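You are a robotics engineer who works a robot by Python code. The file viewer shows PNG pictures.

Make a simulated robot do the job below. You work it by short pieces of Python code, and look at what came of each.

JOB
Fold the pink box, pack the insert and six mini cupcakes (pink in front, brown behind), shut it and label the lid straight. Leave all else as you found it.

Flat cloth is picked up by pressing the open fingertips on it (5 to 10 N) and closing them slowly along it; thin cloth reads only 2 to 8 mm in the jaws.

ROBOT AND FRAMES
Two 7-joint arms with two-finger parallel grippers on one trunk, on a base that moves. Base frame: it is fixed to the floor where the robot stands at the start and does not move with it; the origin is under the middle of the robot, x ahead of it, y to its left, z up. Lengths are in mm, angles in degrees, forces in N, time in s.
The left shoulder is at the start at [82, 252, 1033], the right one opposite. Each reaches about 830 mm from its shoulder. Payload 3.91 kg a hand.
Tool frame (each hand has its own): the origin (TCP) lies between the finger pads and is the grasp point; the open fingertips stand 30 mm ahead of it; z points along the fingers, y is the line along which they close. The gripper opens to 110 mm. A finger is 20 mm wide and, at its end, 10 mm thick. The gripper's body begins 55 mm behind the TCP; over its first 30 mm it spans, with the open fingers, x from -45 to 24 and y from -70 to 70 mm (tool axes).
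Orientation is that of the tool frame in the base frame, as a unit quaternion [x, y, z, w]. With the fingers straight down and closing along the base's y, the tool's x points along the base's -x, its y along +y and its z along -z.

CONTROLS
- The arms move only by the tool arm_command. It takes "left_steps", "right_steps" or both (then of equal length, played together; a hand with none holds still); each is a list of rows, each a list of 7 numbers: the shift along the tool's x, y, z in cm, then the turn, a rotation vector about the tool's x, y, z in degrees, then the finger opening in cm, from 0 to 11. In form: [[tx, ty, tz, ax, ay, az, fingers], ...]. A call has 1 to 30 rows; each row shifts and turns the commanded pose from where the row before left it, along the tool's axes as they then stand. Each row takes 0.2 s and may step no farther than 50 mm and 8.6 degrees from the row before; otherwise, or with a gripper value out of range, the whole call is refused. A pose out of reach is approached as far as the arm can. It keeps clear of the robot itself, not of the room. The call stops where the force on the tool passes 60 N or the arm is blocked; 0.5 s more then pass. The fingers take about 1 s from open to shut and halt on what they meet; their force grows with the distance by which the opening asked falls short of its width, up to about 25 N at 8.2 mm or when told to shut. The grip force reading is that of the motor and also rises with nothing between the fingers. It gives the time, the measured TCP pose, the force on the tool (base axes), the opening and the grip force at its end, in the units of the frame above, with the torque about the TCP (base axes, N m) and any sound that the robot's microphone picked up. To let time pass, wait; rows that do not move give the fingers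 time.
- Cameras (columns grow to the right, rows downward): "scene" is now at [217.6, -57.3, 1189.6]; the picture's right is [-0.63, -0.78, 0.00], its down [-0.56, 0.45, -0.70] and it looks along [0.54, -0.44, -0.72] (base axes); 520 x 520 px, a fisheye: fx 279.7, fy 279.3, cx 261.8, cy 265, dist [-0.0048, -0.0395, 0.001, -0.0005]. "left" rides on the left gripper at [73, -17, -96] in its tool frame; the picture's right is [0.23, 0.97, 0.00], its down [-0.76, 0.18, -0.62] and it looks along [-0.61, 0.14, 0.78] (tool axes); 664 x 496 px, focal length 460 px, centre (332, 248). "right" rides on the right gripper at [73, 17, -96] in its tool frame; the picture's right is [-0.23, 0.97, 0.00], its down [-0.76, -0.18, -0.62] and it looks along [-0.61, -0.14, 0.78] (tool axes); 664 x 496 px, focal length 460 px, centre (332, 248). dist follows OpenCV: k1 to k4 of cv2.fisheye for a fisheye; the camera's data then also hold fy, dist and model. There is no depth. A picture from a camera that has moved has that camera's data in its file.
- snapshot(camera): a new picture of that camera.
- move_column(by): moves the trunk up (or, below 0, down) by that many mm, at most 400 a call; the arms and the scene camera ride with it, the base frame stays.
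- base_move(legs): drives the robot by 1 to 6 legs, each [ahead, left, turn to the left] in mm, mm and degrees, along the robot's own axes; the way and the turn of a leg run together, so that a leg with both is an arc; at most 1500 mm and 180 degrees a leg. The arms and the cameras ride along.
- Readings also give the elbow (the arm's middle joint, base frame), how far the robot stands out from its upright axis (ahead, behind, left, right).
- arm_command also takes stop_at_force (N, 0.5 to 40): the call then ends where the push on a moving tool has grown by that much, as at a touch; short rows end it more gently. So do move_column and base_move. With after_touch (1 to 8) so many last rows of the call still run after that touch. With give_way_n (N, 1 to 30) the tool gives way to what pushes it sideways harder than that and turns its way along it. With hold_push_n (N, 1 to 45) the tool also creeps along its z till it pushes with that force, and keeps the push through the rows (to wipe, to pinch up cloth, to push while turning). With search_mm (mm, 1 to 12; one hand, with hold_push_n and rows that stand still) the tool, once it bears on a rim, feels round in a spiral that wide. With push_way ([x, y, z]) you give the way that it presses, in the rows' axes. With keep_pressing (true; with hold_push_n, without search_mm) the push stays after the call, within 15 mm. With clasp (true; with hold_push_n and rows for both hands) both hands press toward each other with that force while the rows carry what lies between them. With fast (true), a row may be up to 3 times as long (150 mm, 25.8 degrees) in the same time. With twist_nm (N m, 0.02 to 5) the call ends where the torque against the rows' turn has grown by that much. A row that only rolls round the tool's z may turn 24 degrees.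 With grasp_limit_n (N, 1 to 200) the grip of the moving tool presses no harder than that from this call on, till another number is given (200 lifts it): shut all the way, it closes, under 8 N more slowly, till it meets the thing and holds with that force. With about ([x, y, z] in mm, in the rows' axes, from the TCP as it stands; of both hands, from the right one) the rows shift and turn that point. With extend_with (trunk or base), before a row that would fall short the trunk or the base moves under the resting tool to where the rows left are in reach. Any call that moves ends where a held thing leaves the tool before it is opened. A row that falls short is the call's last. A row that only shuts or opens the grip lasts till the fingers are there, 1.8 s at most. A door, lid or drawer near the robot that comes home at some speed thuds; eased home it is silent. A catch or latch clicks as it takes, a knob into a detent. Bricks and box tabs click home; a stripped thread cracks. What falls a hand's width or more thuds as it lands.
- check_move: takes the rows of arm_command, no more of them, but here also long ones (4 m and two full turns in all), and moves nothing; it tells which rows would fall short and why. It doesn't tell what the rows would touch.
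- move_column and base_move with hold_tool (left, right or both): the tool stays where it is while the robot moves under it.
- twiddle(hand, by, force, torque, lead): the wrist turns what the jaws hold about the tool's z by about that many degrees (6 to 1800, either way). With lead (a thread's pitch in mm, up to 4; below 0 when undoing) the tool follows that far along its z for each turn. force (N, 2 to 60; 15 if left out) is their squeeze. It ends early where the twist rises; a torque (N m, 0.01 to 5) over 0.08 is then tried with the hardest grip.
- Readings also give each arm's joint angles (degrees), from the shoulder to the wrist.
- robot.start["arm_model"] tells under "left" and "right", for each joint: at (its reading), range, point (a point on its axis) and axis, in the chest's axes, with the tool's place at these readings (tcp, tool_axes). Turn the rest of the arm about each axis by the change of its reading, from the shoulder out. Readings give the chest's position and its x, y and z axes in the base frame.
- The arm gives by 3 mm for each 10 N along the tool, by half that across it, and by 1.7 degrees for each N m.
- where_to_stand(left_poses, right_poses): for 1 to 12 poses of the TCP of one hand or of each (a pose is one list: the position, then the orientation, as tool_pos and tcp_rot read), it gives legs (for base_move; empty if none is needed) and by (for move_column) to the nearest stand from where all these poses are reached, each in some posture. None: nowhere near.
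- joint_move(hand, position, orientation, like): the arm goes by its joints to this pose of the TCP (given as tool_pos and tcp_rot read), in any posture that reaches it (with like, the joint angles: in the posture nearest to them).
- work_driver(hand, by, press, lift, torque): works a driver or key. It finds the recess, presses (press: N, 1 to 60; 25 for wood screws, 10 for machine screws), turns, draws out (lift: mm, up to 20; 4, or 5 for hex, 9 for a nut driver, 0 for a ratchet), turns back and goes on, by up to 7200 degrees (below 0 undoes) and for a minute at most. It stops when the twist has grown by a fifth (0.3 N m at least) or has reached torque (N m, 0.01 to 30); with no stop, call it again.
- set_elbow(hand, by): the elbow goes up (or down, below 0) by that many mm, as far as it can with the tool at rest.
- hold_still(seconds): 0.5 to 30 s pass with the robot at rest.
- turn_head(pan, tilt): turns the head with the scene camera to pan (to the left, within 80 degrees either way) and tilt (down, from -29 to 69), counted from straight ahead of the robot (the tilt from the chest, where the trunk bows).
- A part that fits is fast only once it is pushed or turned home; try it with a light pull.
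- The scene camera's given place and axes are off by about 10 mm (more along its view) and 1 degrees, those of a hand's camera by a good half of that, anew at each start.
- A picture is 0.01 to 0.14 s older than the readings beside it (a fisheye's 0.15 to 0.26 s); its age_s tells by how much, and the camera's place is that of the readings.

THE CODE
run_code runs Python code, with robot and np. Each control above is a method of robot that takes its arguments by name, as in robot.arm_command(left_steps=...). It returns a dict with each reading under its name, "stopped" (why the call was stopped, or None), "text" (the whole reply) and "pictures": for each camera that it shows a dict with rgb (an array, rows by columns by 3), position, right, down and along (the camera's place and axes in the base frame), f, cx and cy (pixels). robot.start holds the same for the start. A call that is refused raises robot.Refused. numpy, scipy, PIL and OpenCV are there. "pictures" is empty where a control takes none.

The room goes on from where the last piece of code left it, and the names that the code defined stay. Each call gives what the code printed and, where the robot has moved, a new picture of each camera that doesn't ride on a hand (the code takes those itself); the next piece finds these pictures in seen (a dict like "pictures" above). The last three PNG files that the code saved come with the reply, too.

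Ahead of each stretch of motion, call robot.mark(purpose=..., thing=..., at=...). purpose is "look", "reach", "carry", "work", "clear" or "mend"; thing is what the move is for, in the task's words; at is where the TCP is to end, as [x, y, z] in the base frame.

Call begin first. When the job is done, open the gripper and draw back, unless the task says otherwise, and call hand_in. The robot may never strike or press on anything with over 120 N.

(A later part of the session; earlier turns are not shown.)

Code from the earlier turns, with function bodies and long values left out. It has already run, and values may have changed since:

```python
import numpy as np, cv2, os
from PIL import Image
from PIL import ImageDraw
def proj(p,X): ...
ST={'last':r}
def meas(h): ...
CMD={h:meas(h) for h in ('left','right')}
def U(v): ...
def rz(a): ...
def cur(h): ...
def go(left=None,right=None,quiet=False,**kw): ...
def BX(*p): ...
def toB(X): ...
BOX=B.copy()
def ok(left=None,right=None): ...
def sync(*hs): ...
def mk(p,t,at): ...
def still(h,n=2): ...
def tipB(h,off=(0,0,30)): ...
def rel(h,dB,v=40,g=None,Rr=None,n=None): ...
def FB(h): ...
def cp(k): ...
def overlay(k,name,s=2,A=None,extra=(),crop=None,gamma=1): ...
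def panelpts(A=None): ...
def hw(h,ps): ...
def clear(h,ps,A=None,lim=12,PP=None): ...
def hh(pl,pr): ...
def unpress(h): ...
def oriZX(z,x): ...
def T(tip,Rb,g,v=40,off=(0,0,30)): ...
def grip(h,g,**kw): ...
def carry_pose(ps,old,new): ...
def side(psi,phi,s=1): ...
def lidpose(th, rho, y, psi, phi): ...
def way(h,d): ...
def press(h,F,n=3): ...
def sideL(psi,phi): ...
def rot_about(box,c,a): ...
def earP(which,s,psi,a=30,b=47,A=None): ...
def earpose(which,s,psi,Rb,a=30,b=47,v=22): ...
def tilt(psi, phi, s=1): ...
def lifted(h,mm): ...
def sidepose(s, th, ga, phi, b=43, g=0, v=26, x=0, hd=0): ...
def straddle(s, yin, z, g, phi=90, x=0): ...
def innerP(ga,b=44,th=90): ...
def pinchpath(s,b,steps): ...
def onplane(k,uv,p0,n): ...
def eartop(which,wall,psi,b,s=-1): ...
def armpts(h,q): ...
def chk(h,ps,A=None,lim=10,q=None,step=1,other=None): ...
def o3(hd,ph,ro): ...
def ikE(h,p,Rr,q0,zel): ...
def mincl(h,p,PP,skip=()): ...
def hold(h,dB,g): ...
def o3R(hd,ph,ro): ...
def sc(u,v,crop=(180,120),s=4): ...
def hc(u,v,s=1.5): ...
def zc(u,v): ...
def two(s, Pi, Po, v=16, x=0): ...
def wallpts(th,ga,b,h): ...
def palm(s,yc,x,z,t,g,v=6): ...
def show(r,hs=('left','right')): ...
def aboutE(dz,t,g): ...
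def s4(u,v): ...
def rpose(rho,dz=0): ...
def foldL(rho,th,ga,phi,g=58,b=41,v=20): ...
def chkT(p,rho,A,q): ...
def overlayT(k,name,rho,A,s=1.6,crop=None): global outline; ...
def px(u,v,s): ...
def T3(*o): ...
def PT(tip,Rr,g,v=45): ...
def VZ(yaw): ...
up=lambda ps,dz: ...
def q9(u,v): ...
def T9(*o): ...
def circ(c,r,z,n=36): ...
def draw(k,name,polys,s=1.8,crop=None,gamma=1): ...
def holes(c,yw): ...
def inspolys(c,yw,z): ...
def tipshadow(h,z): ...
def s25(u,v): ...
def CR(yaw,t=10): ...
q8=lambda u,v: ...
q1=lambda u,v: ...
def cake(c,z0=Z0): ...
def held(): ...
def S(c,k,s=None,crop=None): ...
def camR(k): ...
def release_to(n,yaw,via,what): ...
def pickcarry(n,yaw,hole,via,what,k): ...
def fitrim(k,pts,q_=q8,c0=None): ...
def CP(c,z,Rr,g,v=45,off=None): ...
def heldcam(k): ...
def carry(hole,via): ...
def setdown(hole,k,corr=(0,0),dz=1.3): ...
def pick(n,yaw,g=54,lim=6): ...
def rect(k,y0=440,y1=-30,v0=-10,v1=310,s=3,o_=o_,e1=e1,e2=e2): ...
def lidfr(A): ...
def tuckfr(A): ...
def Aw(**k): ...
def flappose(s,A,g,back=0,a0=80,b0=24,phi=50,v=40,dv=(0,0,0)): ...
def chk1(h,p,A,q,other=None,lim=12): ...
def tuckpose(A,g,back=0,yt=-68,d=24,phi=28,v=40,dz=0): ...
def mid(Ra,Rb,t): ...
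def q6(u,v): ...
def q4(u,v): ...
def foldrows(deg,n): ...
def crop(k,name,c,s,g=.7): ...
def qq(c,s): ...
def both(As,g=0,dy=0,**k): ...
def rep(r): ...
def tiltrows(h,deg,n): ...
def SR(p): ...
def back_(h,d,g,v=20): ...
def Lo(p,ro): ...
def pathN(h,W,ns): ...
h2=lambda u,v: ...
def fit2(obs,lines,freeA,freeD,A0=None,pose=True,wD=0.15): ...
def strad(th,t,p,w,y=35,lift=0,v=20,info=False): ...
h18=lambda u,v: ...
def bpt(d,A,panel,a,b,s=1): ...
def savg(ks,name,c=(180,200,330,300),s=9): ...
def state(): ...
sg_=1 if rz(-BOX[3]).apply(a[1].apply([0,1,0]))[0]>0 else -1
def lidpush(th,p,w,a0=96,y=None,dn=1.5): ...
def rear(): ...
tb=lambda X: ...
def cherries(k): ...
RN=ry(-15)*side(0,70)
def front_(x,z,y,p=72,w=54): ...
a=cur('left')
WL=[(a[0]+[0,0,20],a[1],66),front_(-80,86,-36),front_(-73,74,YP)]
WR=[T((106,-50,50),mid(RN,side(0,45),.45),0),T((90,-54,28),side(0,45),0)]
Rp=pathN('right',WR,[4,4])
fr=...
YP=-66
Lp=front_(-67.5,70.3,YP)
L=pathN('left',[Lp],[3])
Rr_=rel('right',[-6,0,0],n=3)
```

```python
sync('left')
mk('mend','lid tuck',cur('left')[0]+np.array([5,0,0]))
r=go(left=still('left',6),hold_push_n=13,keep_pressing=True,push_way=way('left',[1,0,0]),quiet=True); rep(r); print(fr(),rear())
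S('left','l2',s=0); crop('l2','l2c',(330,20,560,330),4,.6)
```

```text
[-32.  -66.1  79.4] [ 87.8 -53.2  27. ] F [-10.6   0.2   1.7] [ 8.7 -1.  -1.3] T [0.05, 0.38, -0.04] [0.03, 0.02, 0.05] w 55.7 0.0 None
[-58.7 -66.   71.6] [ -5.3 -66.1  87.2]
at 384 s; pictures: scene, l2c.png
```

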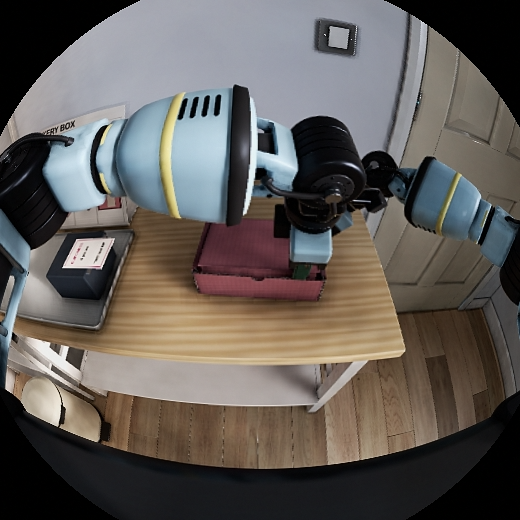

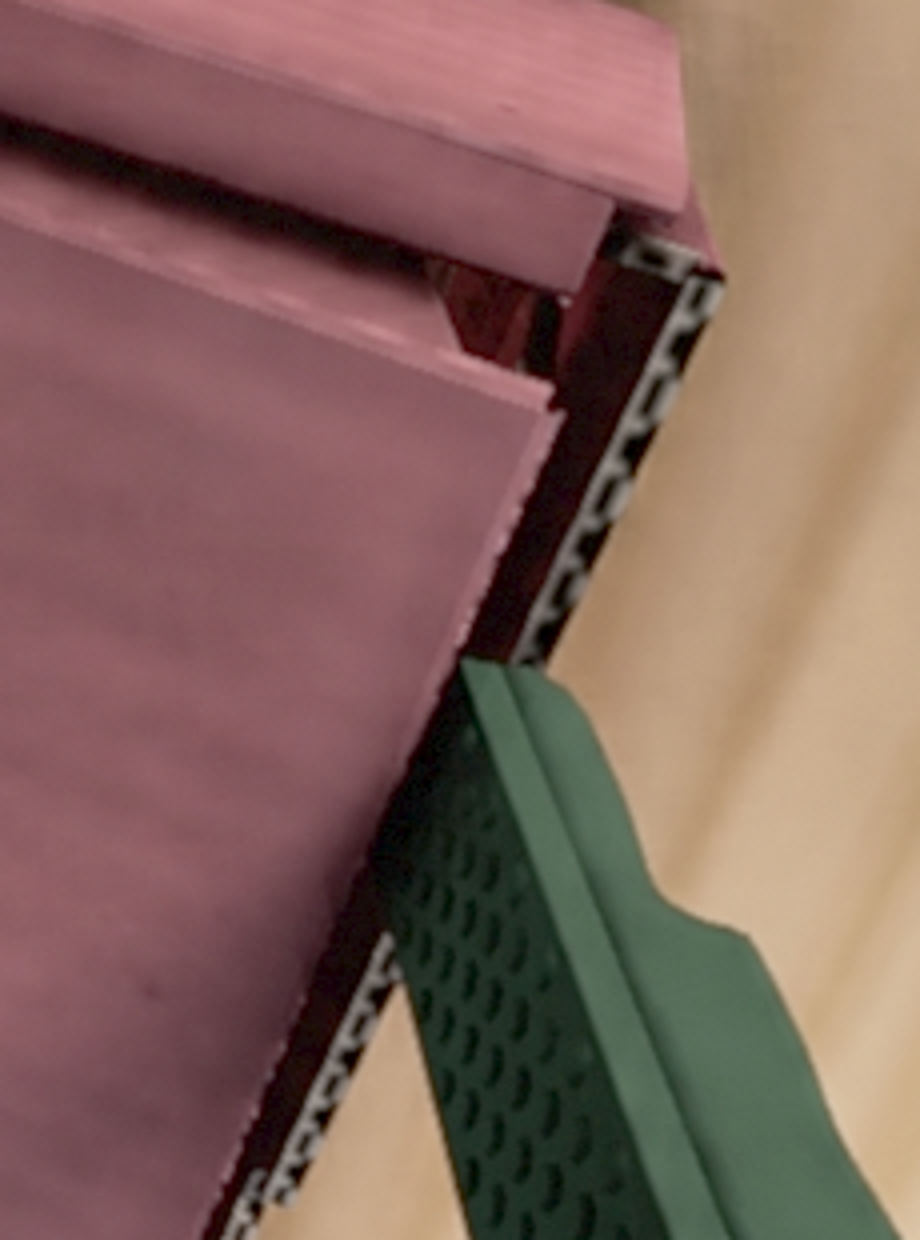

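```python
sync('left')
L=rel('left',[0.7,0,6.5],n=4); L+= [L[-1]]*2
mk('mend','lid tuck',L[-1][0])
r=go(left=L,hold_push_n=13,keep_pressing=True,push_way=way('left',[1,0,0]),quiet=True); rep(r); print(fr(),rear())
S('left','l3',s=0); crop('l3','l3c',(330,20,560,330),4,.6)
S('scene','s3',s=0); crop('s3','s3c',(180,200,340,320),7,.65)
```

```text
[-29.5 -67.3  84.1] [ 88.4 -54.7  27.4] F [-12.1   1.9   0.2] [11.8 -1.7 -1.5] T [0.07, 0.41, -0.06] [0.03, 0.06, 0.15] w 55.8 0.0 None
[-56.3 -67.1  76.3] [ -2.7 -67.5  91.8]
at 385 s; pictures: scene, l3c.png, s3c.png
```

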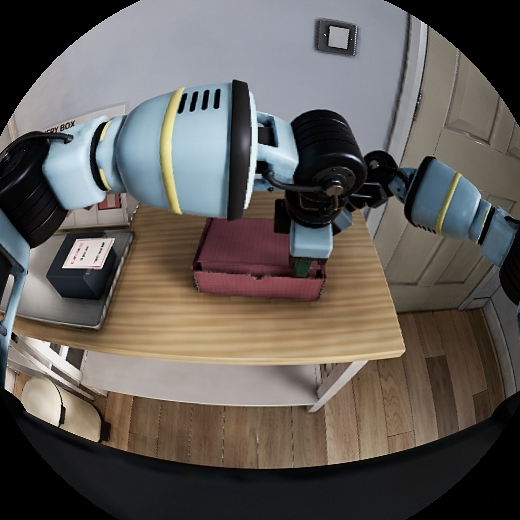

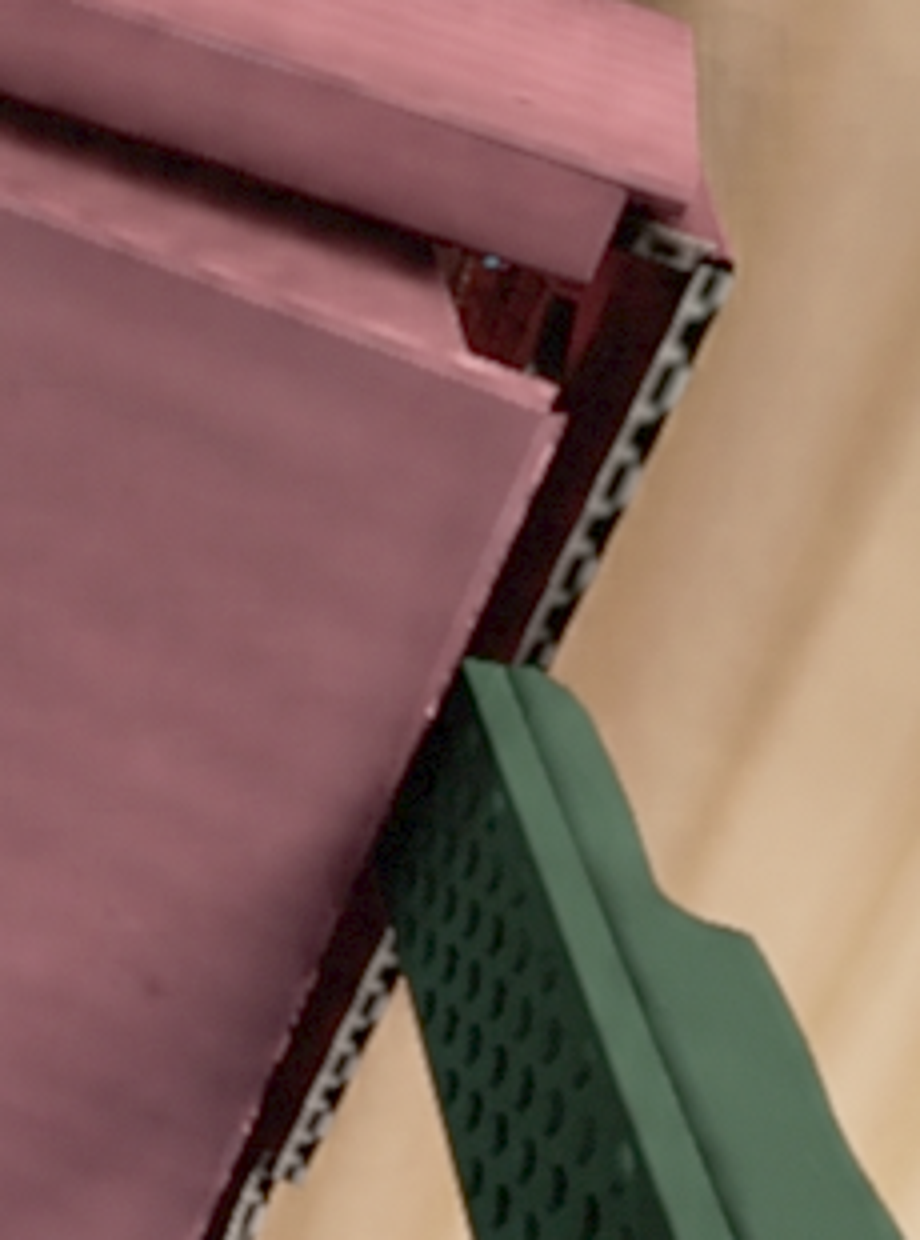

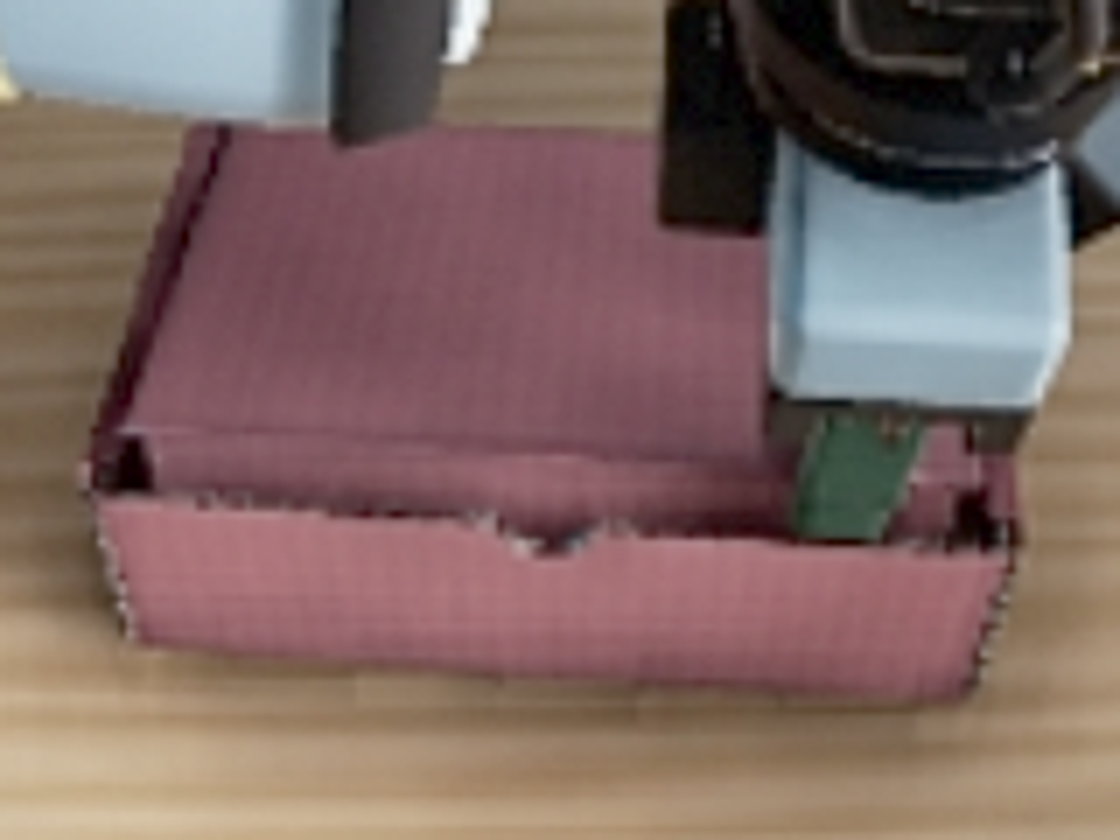

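```python
sync('left')
L=rel('left',[0.4,0,3.2],n=2); L+= [L[-1]]*2
mk('mend','lid tuck',L[-1][0])
r=go(left=L,hold_push_n=13,keep_pressing=True,push_way=way('left',[1,0,0]),quiet=True); rep(r); print(fr(),rear())
S('left','l4',s=0); crop('l4','l4c',(330,20,560,330),4,.6)
z0=fr()[2]
sync('left')
a=cur('left'); d=lambda v:(a[0]+rz(BOX[3]).apply(v),a[1],a[2])
L=pathN('left',[d([-10,1,0]),d([-11,1,-(z0-70.3)])],[2,2])
mk('mend','lid tuck',L[-1][0])
r=go(left=L,quiet=True); rep(r); print(fr(),rear())
S('left','l5',s=0); crop('l5','l5c',(330,20,560,330),4,.6)
S('scene','s5',s=0); crop('s5','s5c',(180,200,340,320),7,.65)
```

```text
[-27.9 -67.4  87.3] [ 88.5 -54.8  27.4] F [-13.4   0.9   1.7] [13.1 -0.8 -2.2] T [0.07, 0.52, -0.05] [-0.06, 0.09, 0.08] w 56.2 0.0 None
[-54.9 -67.2  79.5] [ -0.9 -67.5  95. ]
[-34.3 -63.7  80.4] [ 85.9 -53.8  27.5] F [-2.3 -0.2  2. ] [3.3 0.1 0.5] T [0.01, 0.11, -0.03] [0.05, -0.02, 0.0] w 54.2 0.0 None
[-60.2 -63.9  72.5] [ -8.4 -63.6  88.4]
at 388 s; pictures: scene, l4c.png, l5c.png, s5c.png
```

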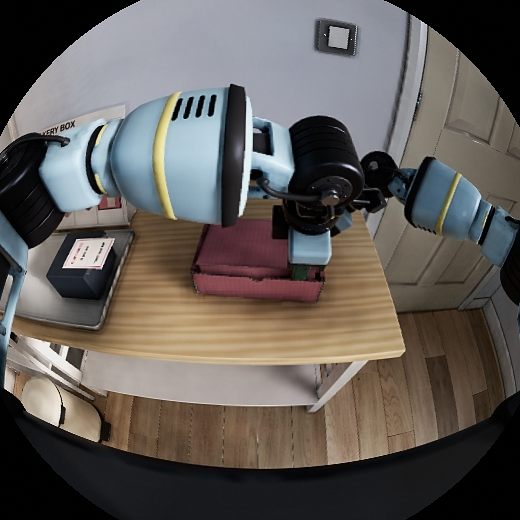

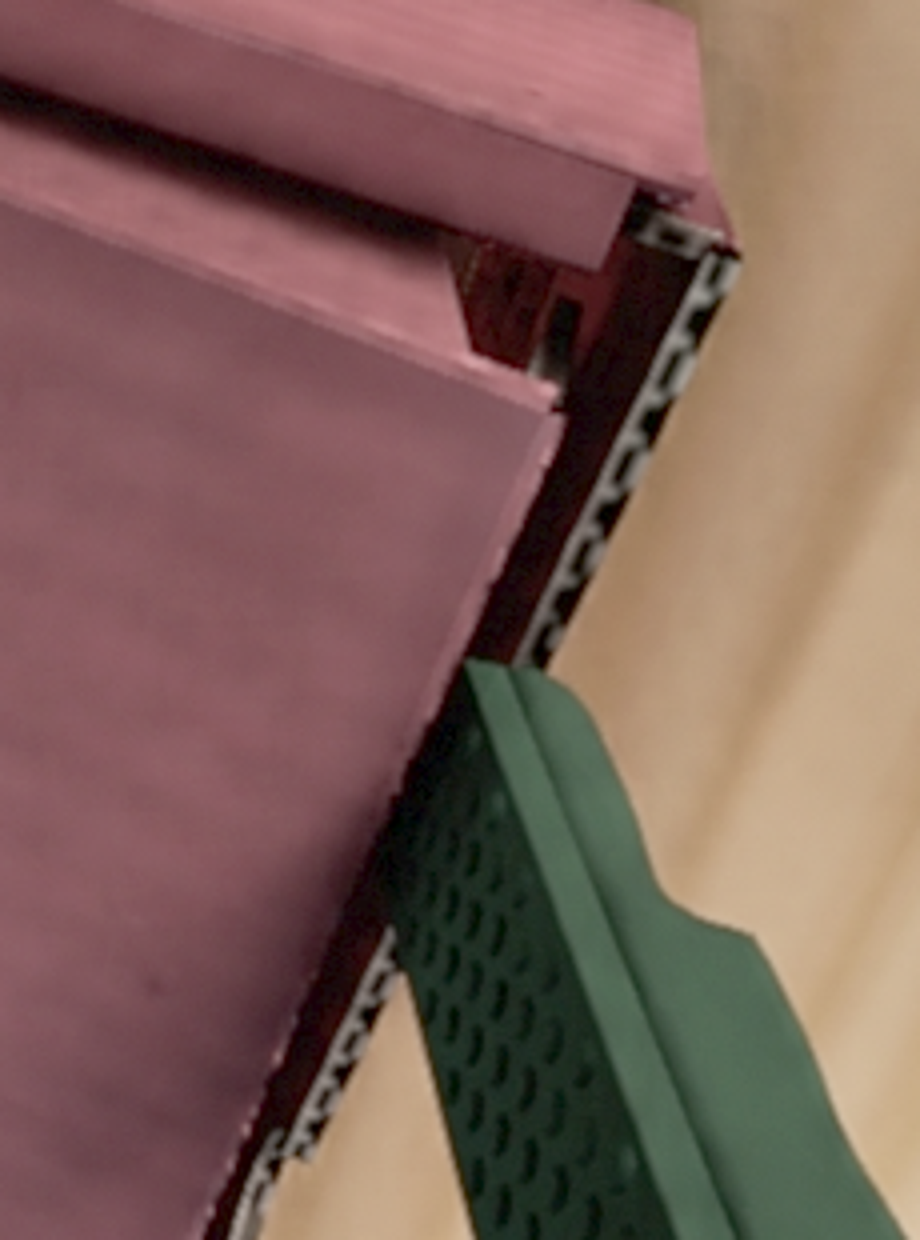

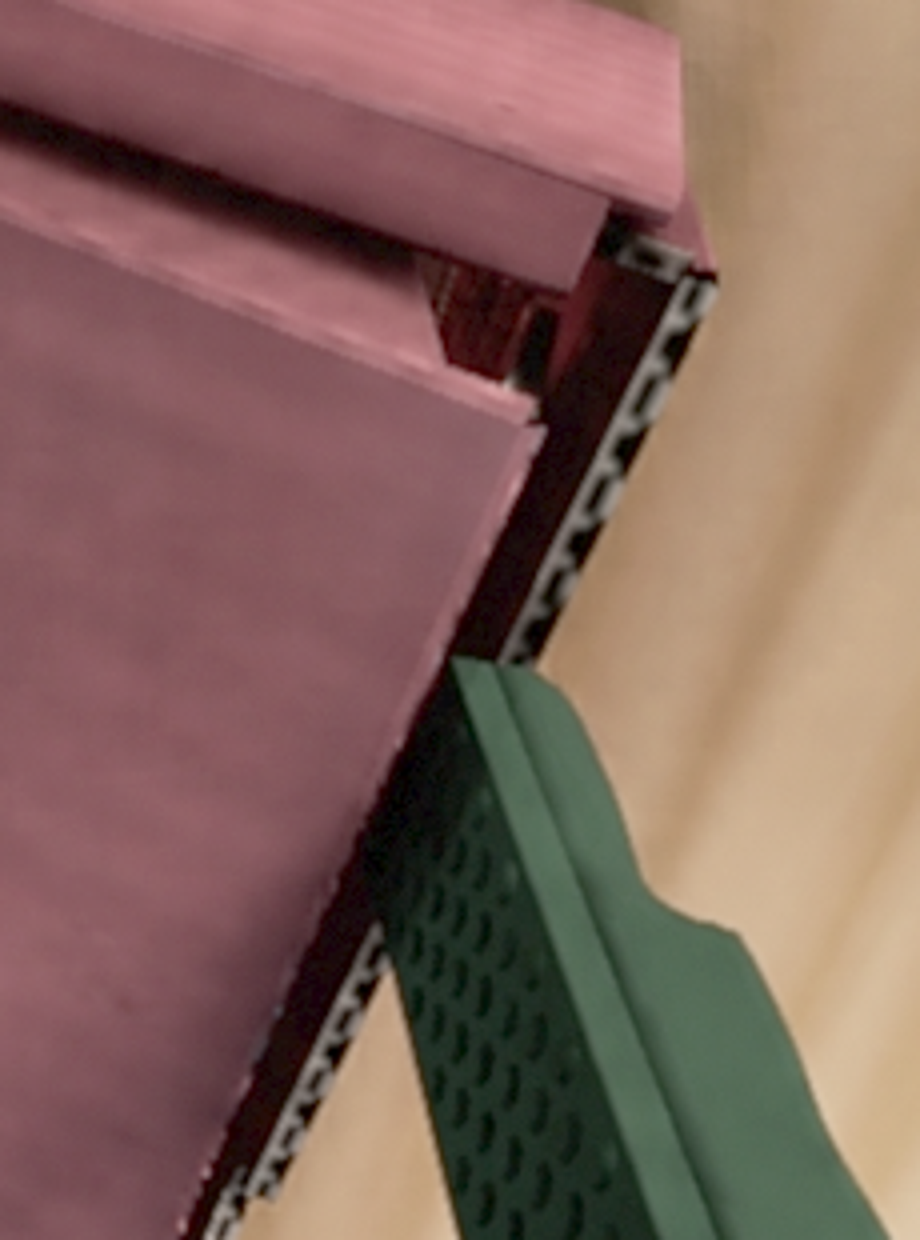

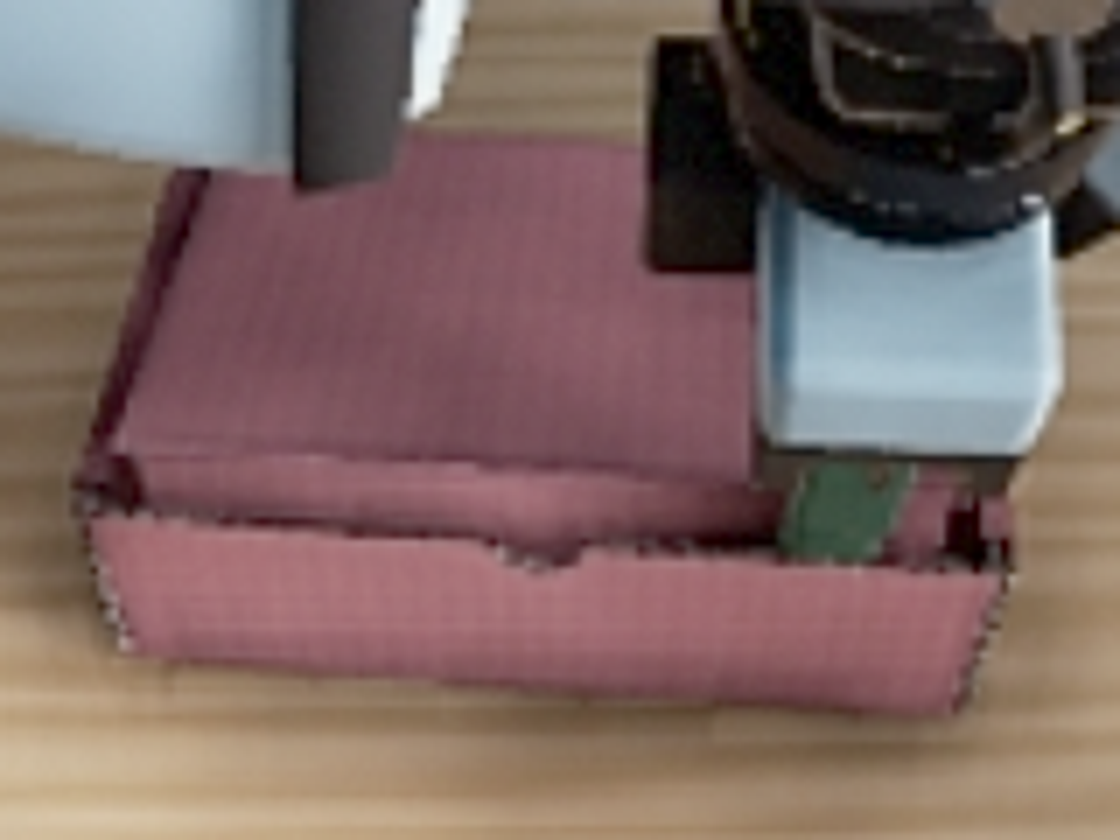

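```python
q=lambda u,v:np.array([330+u/4-.5,20+v/4-.5])
obs={'l1':((517,408),(682,276)),'l2':((565,410),(725,276)),'l3':((567,413),(735,262)),'l4':((568,415),(742,253)),'l5':((546,428),(718,277))}
for k,(a,b) in obs.items():
    p=cp(k); o=toB(p['position'])
    def rb(uv):
        d=p['along']+p['right']*(uv[0]-p['cx'])/p['f']+p['down']*(uv[1]-p['cy'])/p['f']; return rz(-BOX[3]).apply(d)
    db=rb(q(*b)); W=o+db*(66-o[2])/db[2]
    da=rb(q(*a)); 
    out=[]
    for dy in (8,9,10):
        Lc=o+da*(W[1]+dy-o[1])/da[1]; out.append(np.round(Lc-[W[0],W[1],0],1))
    Lx=o+da*(W[0]+6-o[0])/da[0]
    print(k,np.round(o,1),np.round(W,1),out,np.round(Lx-[W[0],W[1],0],1))
```

```text
l1 [ -58.7 -137.7  199.8] [ -72.5 -105.8   66. ] [array([ 7.3,  8. , 77.9]), array([ 7.2,  9. , 74.8]), array([ 7. , 10. , 71.8])] [ 6.  16.1 53.2]
l2 [ -47.3 -138.9  200.7] [ -66.2 -107.4   66. ] [array([ 7.3,  8. , 77.9]), array([ 7.1,  9. , 74.8]), array([ 6.8, 10. , 71.6])] [ 6.  12.6 63.4]
l3 [ -44.8 -137.8  206.2] [ -65.3 -106.    66. ] [array([ 8.2,  8. , 83.1]), array([ 7.9,  9. , 80. ]), array([ 7.6, 10. , 76.9])] [ 6.  15.1 61.2]
l4 [ -43.9 -138.   210.2] [ -65.1 -105.9   66. ] [array([ 8.8,  8. , 86.8]), array([ 8.5,  9. , 83.7]), array([ 8.2, 10. , 80.6])] [ 6.  17.2 58.5]
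l5 [ -51.7 -135.7  202.2] [ -68.8 -104.7   66. ] [array([ 7.8,  8. , 82.6]), array([ 7.6,  9. , 79.6]), array([ 7.3, 10. , 76.5])] [ 6.  15.5 59.6]
at 388 s; pictures: none, as the robot has not moved
```

```python
sync('left')
a=cur('left'); d=lambda v:(a[0]+rz(BOX[3]).apply(v),a[1],a[2])
L=pathN('left',[d([-4.5,-0.5,0]),d([-4.5,-1,-3.4])],[1,2])
mk('mend','lid tuck',L[-1][0]+np.array([12,0,0]))
r=go(left=L,quiet=True); rep(r); print(fr(),rear())
S('left','l6',s=0); crop('l6','l6c',(330,20,560,330),4,.6)
```

```text
[-39.1 -65.5  74.2] [ 84.6 -52.7  26.6] F [0.2 0.4 0.7] [ 1.   0.3 -0.4] T [0.0, 0.02, -0.04] [-0.02, -0.01, -0.02] w 53.8 0.0 None
[-64.8 -65.6  66.1] [-13.5 -65.3  82.2]
at 388 s; pictures: scene, l6c.png
```

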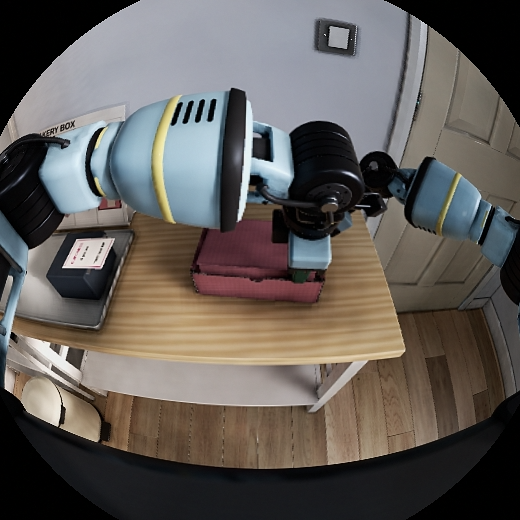

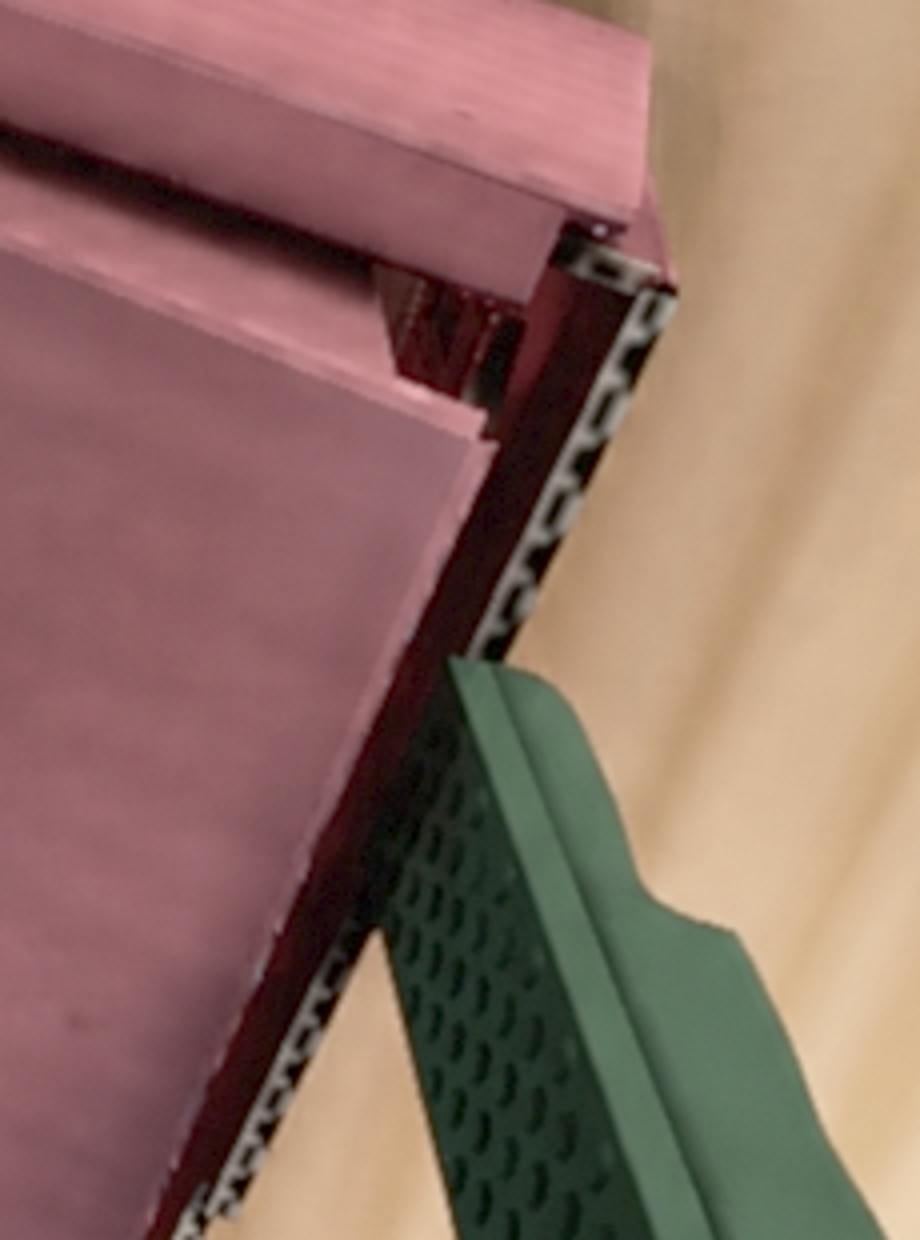

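```python
sync('left')
r=go(left=still('left',9),hold_push_n=22,keep_pressing=True,push_way=way('left',[1,0,0]),quiet=True); rep(r); print(fr(),rear())
S('left','l7',s=0); crop('l7','l7c',(330,20,560,330),4,.6)
S('scene','s7',s=0); crop('s7','s7c',(180,200,340,320),7,.65)
```

```text
[-26.3 -66.5  76.1] [ 90.8 -54.8  27.9] F [-16.2   0.7   4.8] [16.1 -1.6 -2. ] T [0.12, 0.77, -0.12] [-0.01, 0.1, 0.09] w 56.7 0.0 None
[-53.6 -66.4  68.5] [  1.  -66.7  83.6]
at 391 s; pictures: scene, l7c.png, s7c.png
```

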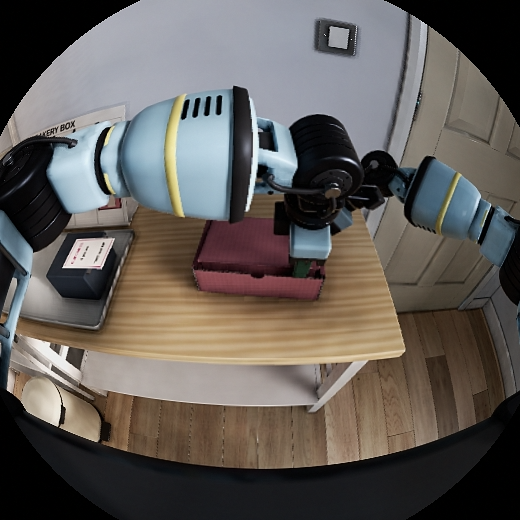

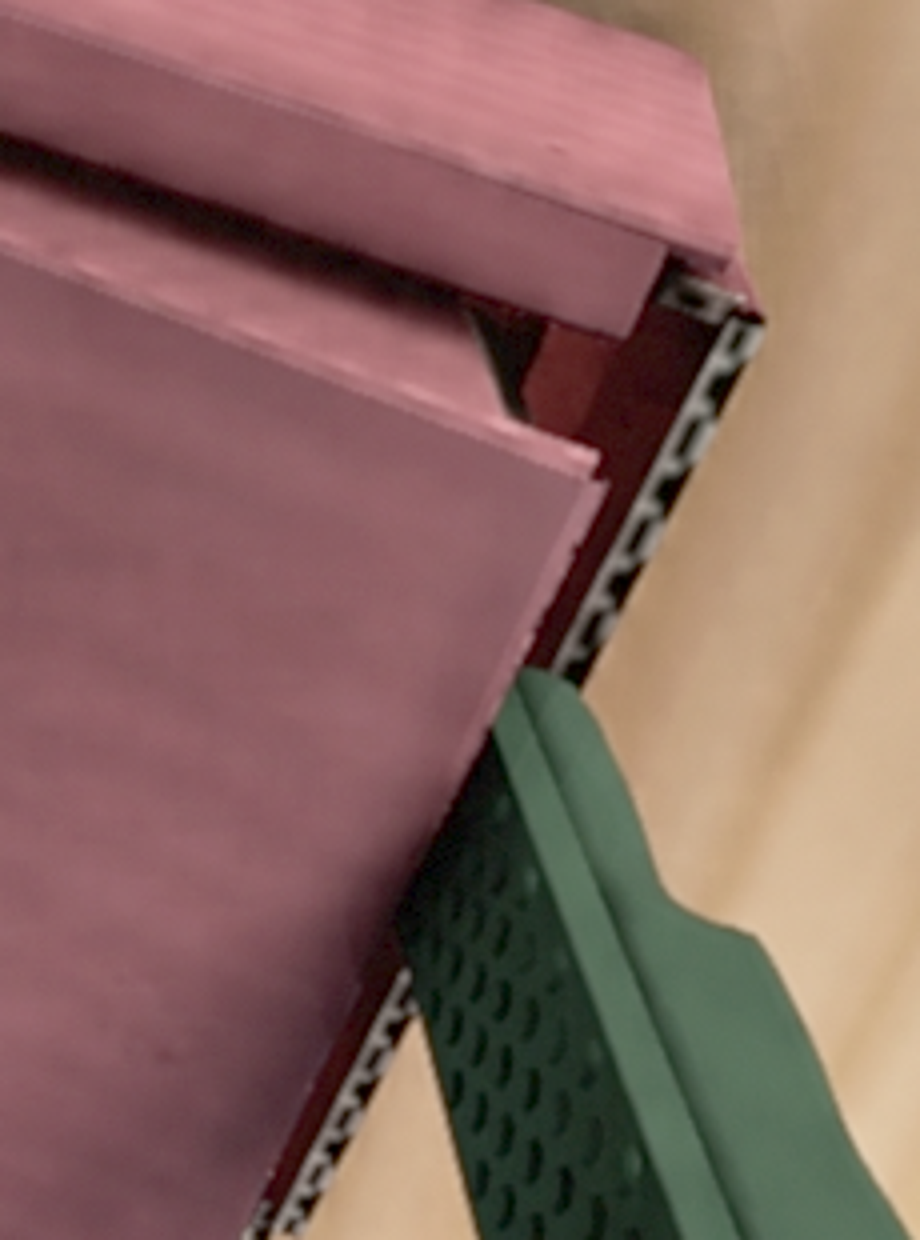

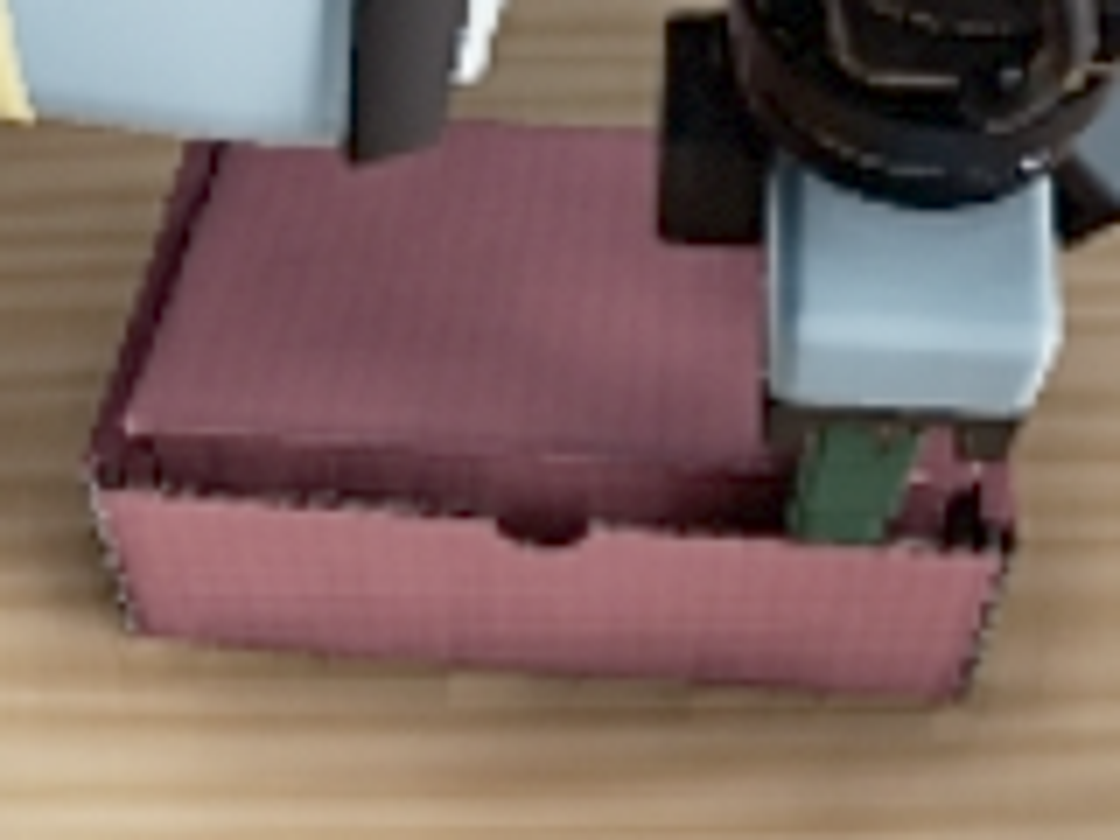

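```python
def cornerfit(k,a,b):
    p=cp(k); o=toB(p['position'])
    def rb(uv):
        d=p['along']+p['right']*(uv[0]-p['cx'])/p['f']+p['down']*(uv[1]-p['cy'])/p['f']; return rz(-BOX[3]).apply(d)
    db=rb(q(*b)); W=o+db*(66-o[2])/db[2]; da=rb(q(*a)); Lc=o+da*(W[1]+9-o[1])/da[1]
    print(k,np.round(W,1),np.round(Lc,1)); return W,Lc,rb,o
cornerfit('l6',(498,443),(679,291))
W,Lc,rb,o=cornerfit('l7',(609,483),(767,320))
crop('l7','l7g',(420,70,500,150),12,.45); crop('l6','l6g',(410,65,490,145),12,.45)
for z in (1.5,15,20):
    for uv in ((545,320),(522,385),(607,335),(585,430)):
        d_=rb(q(*uv)); print(z,uv,np.round(o+d_*(z-o[2])/d_[2]-[W[0]+69.5,W[1]+105,0],1))
```

```text
l6 [ -70.9 -103.5   66. ] [-63.2 -94.5  79.4]
l7 [ -62.5 -105.8   66. ] [-55.6 -96.8  79.3]
1.5 (545, 320) [-61.1 -82.7   1.5]
1.5 (522, 385) [-61.5 -75.8   1.5]
1.5 (607, 335) [-67.5 -83.2   1.5]
1.5 (585, 430) [-69.3 -73.4   1.5]
15 (545, 320) [-60.1 -86.5  15. ]
15 (522, 385) [-60.4 -80.   15. ]
15 (607, 335) [-66.  -86.9  15. ]
15 (585, 430) [-67.7 -77.8  15. ]
20 (545, 320) [-59.7 -87.9  20. ]
20 (522, 385) [-60.  -81.6  20. ]
20 (607, 335) [-65.4 -88.3  20. ]
20 (585, 430) [-67.1 -79.4  20. ]
at 391 s; pictures: l7g.png, l6g.png
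```

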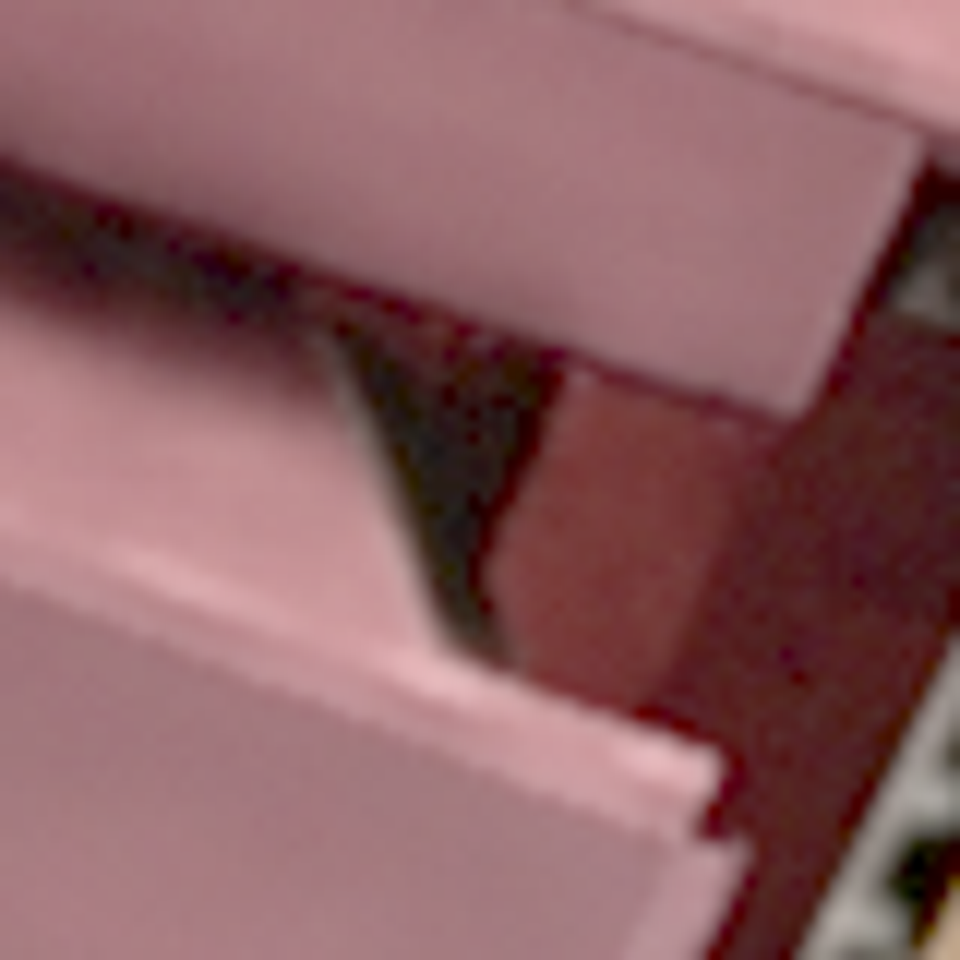

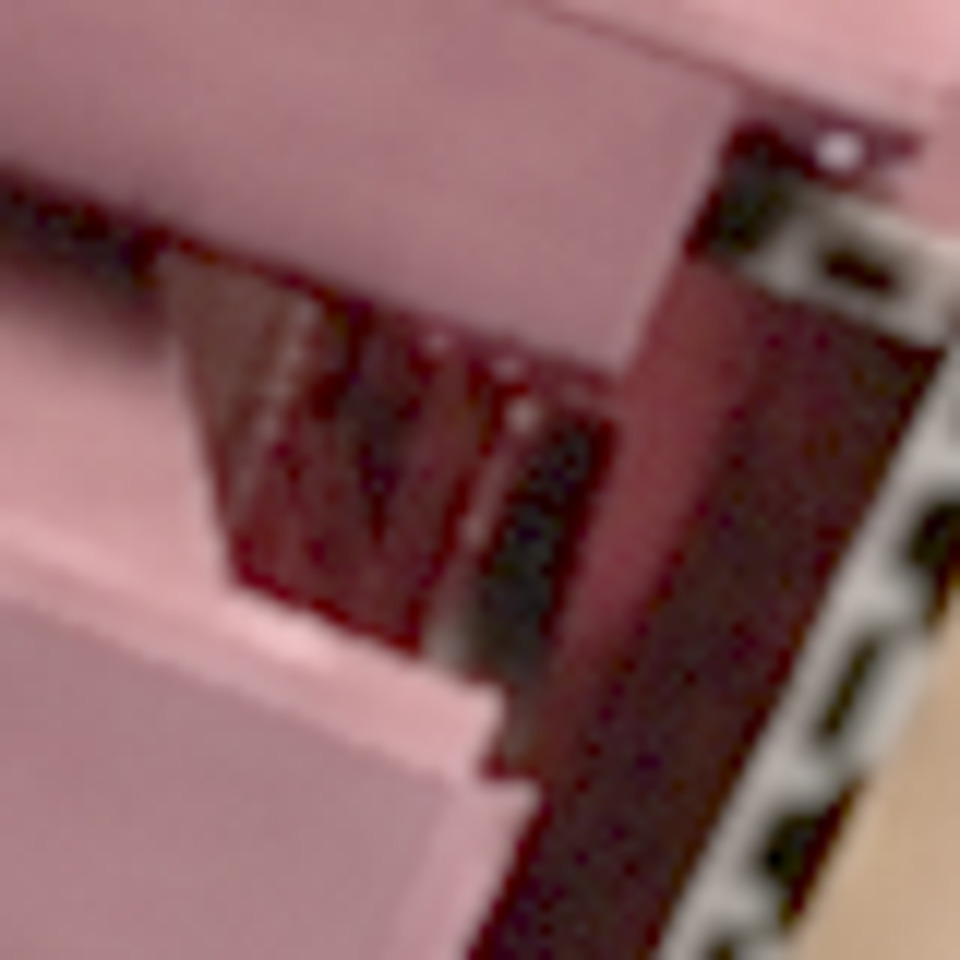

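```python
def ovl(k,Lc,c,name,angs,yy=(6,)):
    p=cp(k); a=(p['rgb']/255.)**.45; s=12
    im=Image.fromarray((a*255).astype(np.uint8)).crop(c); im=im.resize((im.width*s,im.height*s),Image.BICUBIC); dr=ImageDraw.Draw(im)
    for al in angs:
        for dy in yy:
            t=np.radians(al); X=np.array([BX(Lc+[0,dy,0]+l*np.array([np.sin(t),0,-np.cos(t)])) for l in np.arange(0,61,10)])
            uv=(proj(p,X)+.5-np.array(c[:2]))*s; dr.line([tuple(x) for x in uv],fill=(0,255,255))
            for u in uv: dr.ellipse([u[0]-2,u[1]-2,u[0]+2,u[1]+2],fill=(255,255,0))
            dr.text(tuple(uv[-1]),str(al))
    im.save(name+'.png')
ovl('l7',np.array([-55.6,-96.8,79.3]),(420,70,500,150),'l7g',(-4,0,5,10,15))
ovl('l6',np.array([-63.2,-94.5,79.4]),(410,65,490,145),'l6g',(-4,0,5,10))
```

```text
at 391 s; pictures: l7g.png, l6g.png
```

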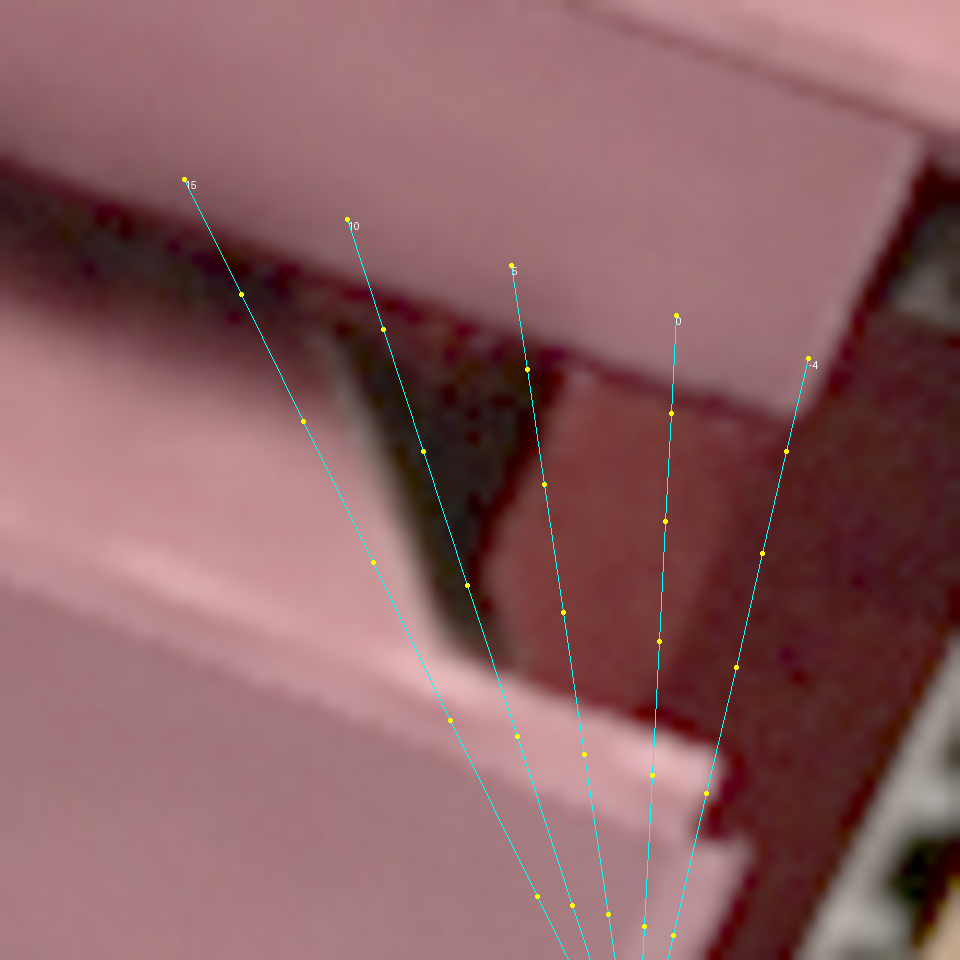

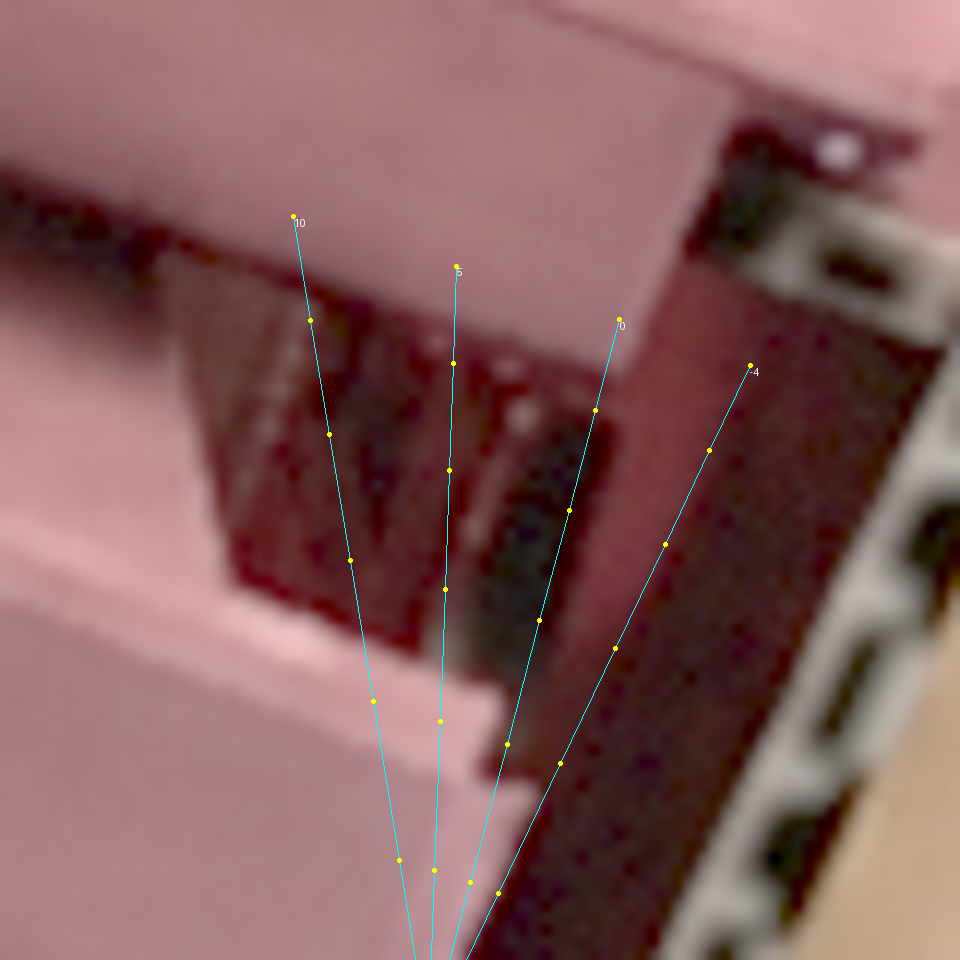

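```python
r=robot.snapshot(camera='left'); print(r['text'][:900])
S('left','l8',s=0); crop('l8','l8c',(330,20,560,330),4,.6); print(fr(),FB('left'),FB('right'),tipB('right'))
```

```text
taken
[-53.6 -66.4  68.5] [-16.2   0.7   4.8] [16.1 -1.6 -2. ] [ 90.8 -54.8  27.9]
at 391 s; pictures: l8c.png
```

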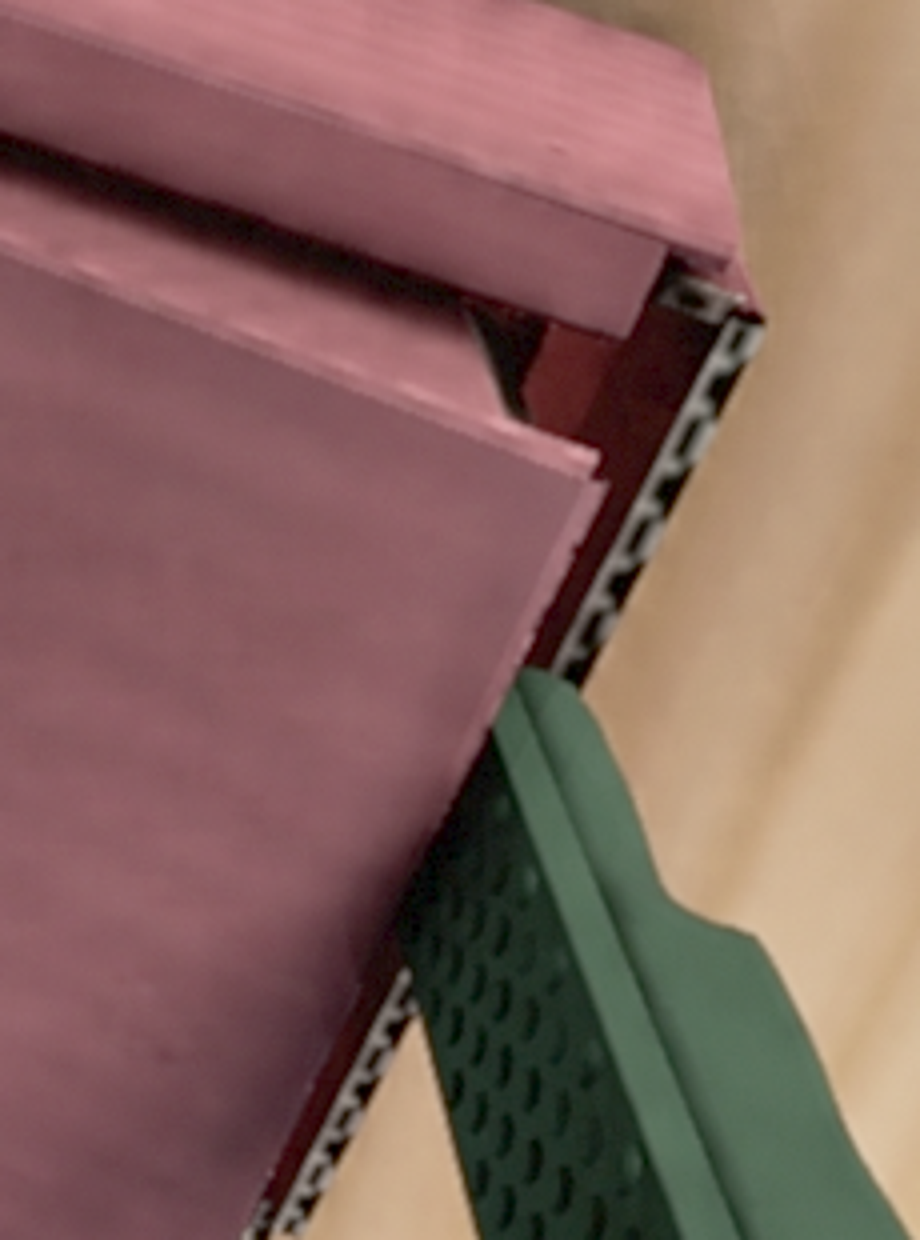

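```python
sync('left')
L=rel('left',[2,0,0],n=2); L+=[L[-1]]*2
mk('mend','lid tuck',L[-1][0])
r=go(left=L,quiet=True); rep(r); print(fr(),rear())
S('left','l9',s=0); crop('l9','l9c',(330,20,560,330),4,.6)
S('scene','s9',s=0); crop('s9','s9c',(180,200,340,320),7,.65)
```

```text
[-24.5 -67.9  76.3] [ 90.3 -55.7  28. ] F [-18.    1.2   2.2] [16.3 -0.7 -1.7] T [0.08, 0.67, -0.13] [0.02, 0.07, 0.13] w 56.9 0.0 None
[-51.9 -67.7  68.7] [  3.  -68.   83.9]
at 392 s; pictures: scene, l9c.png, s9c.png
```

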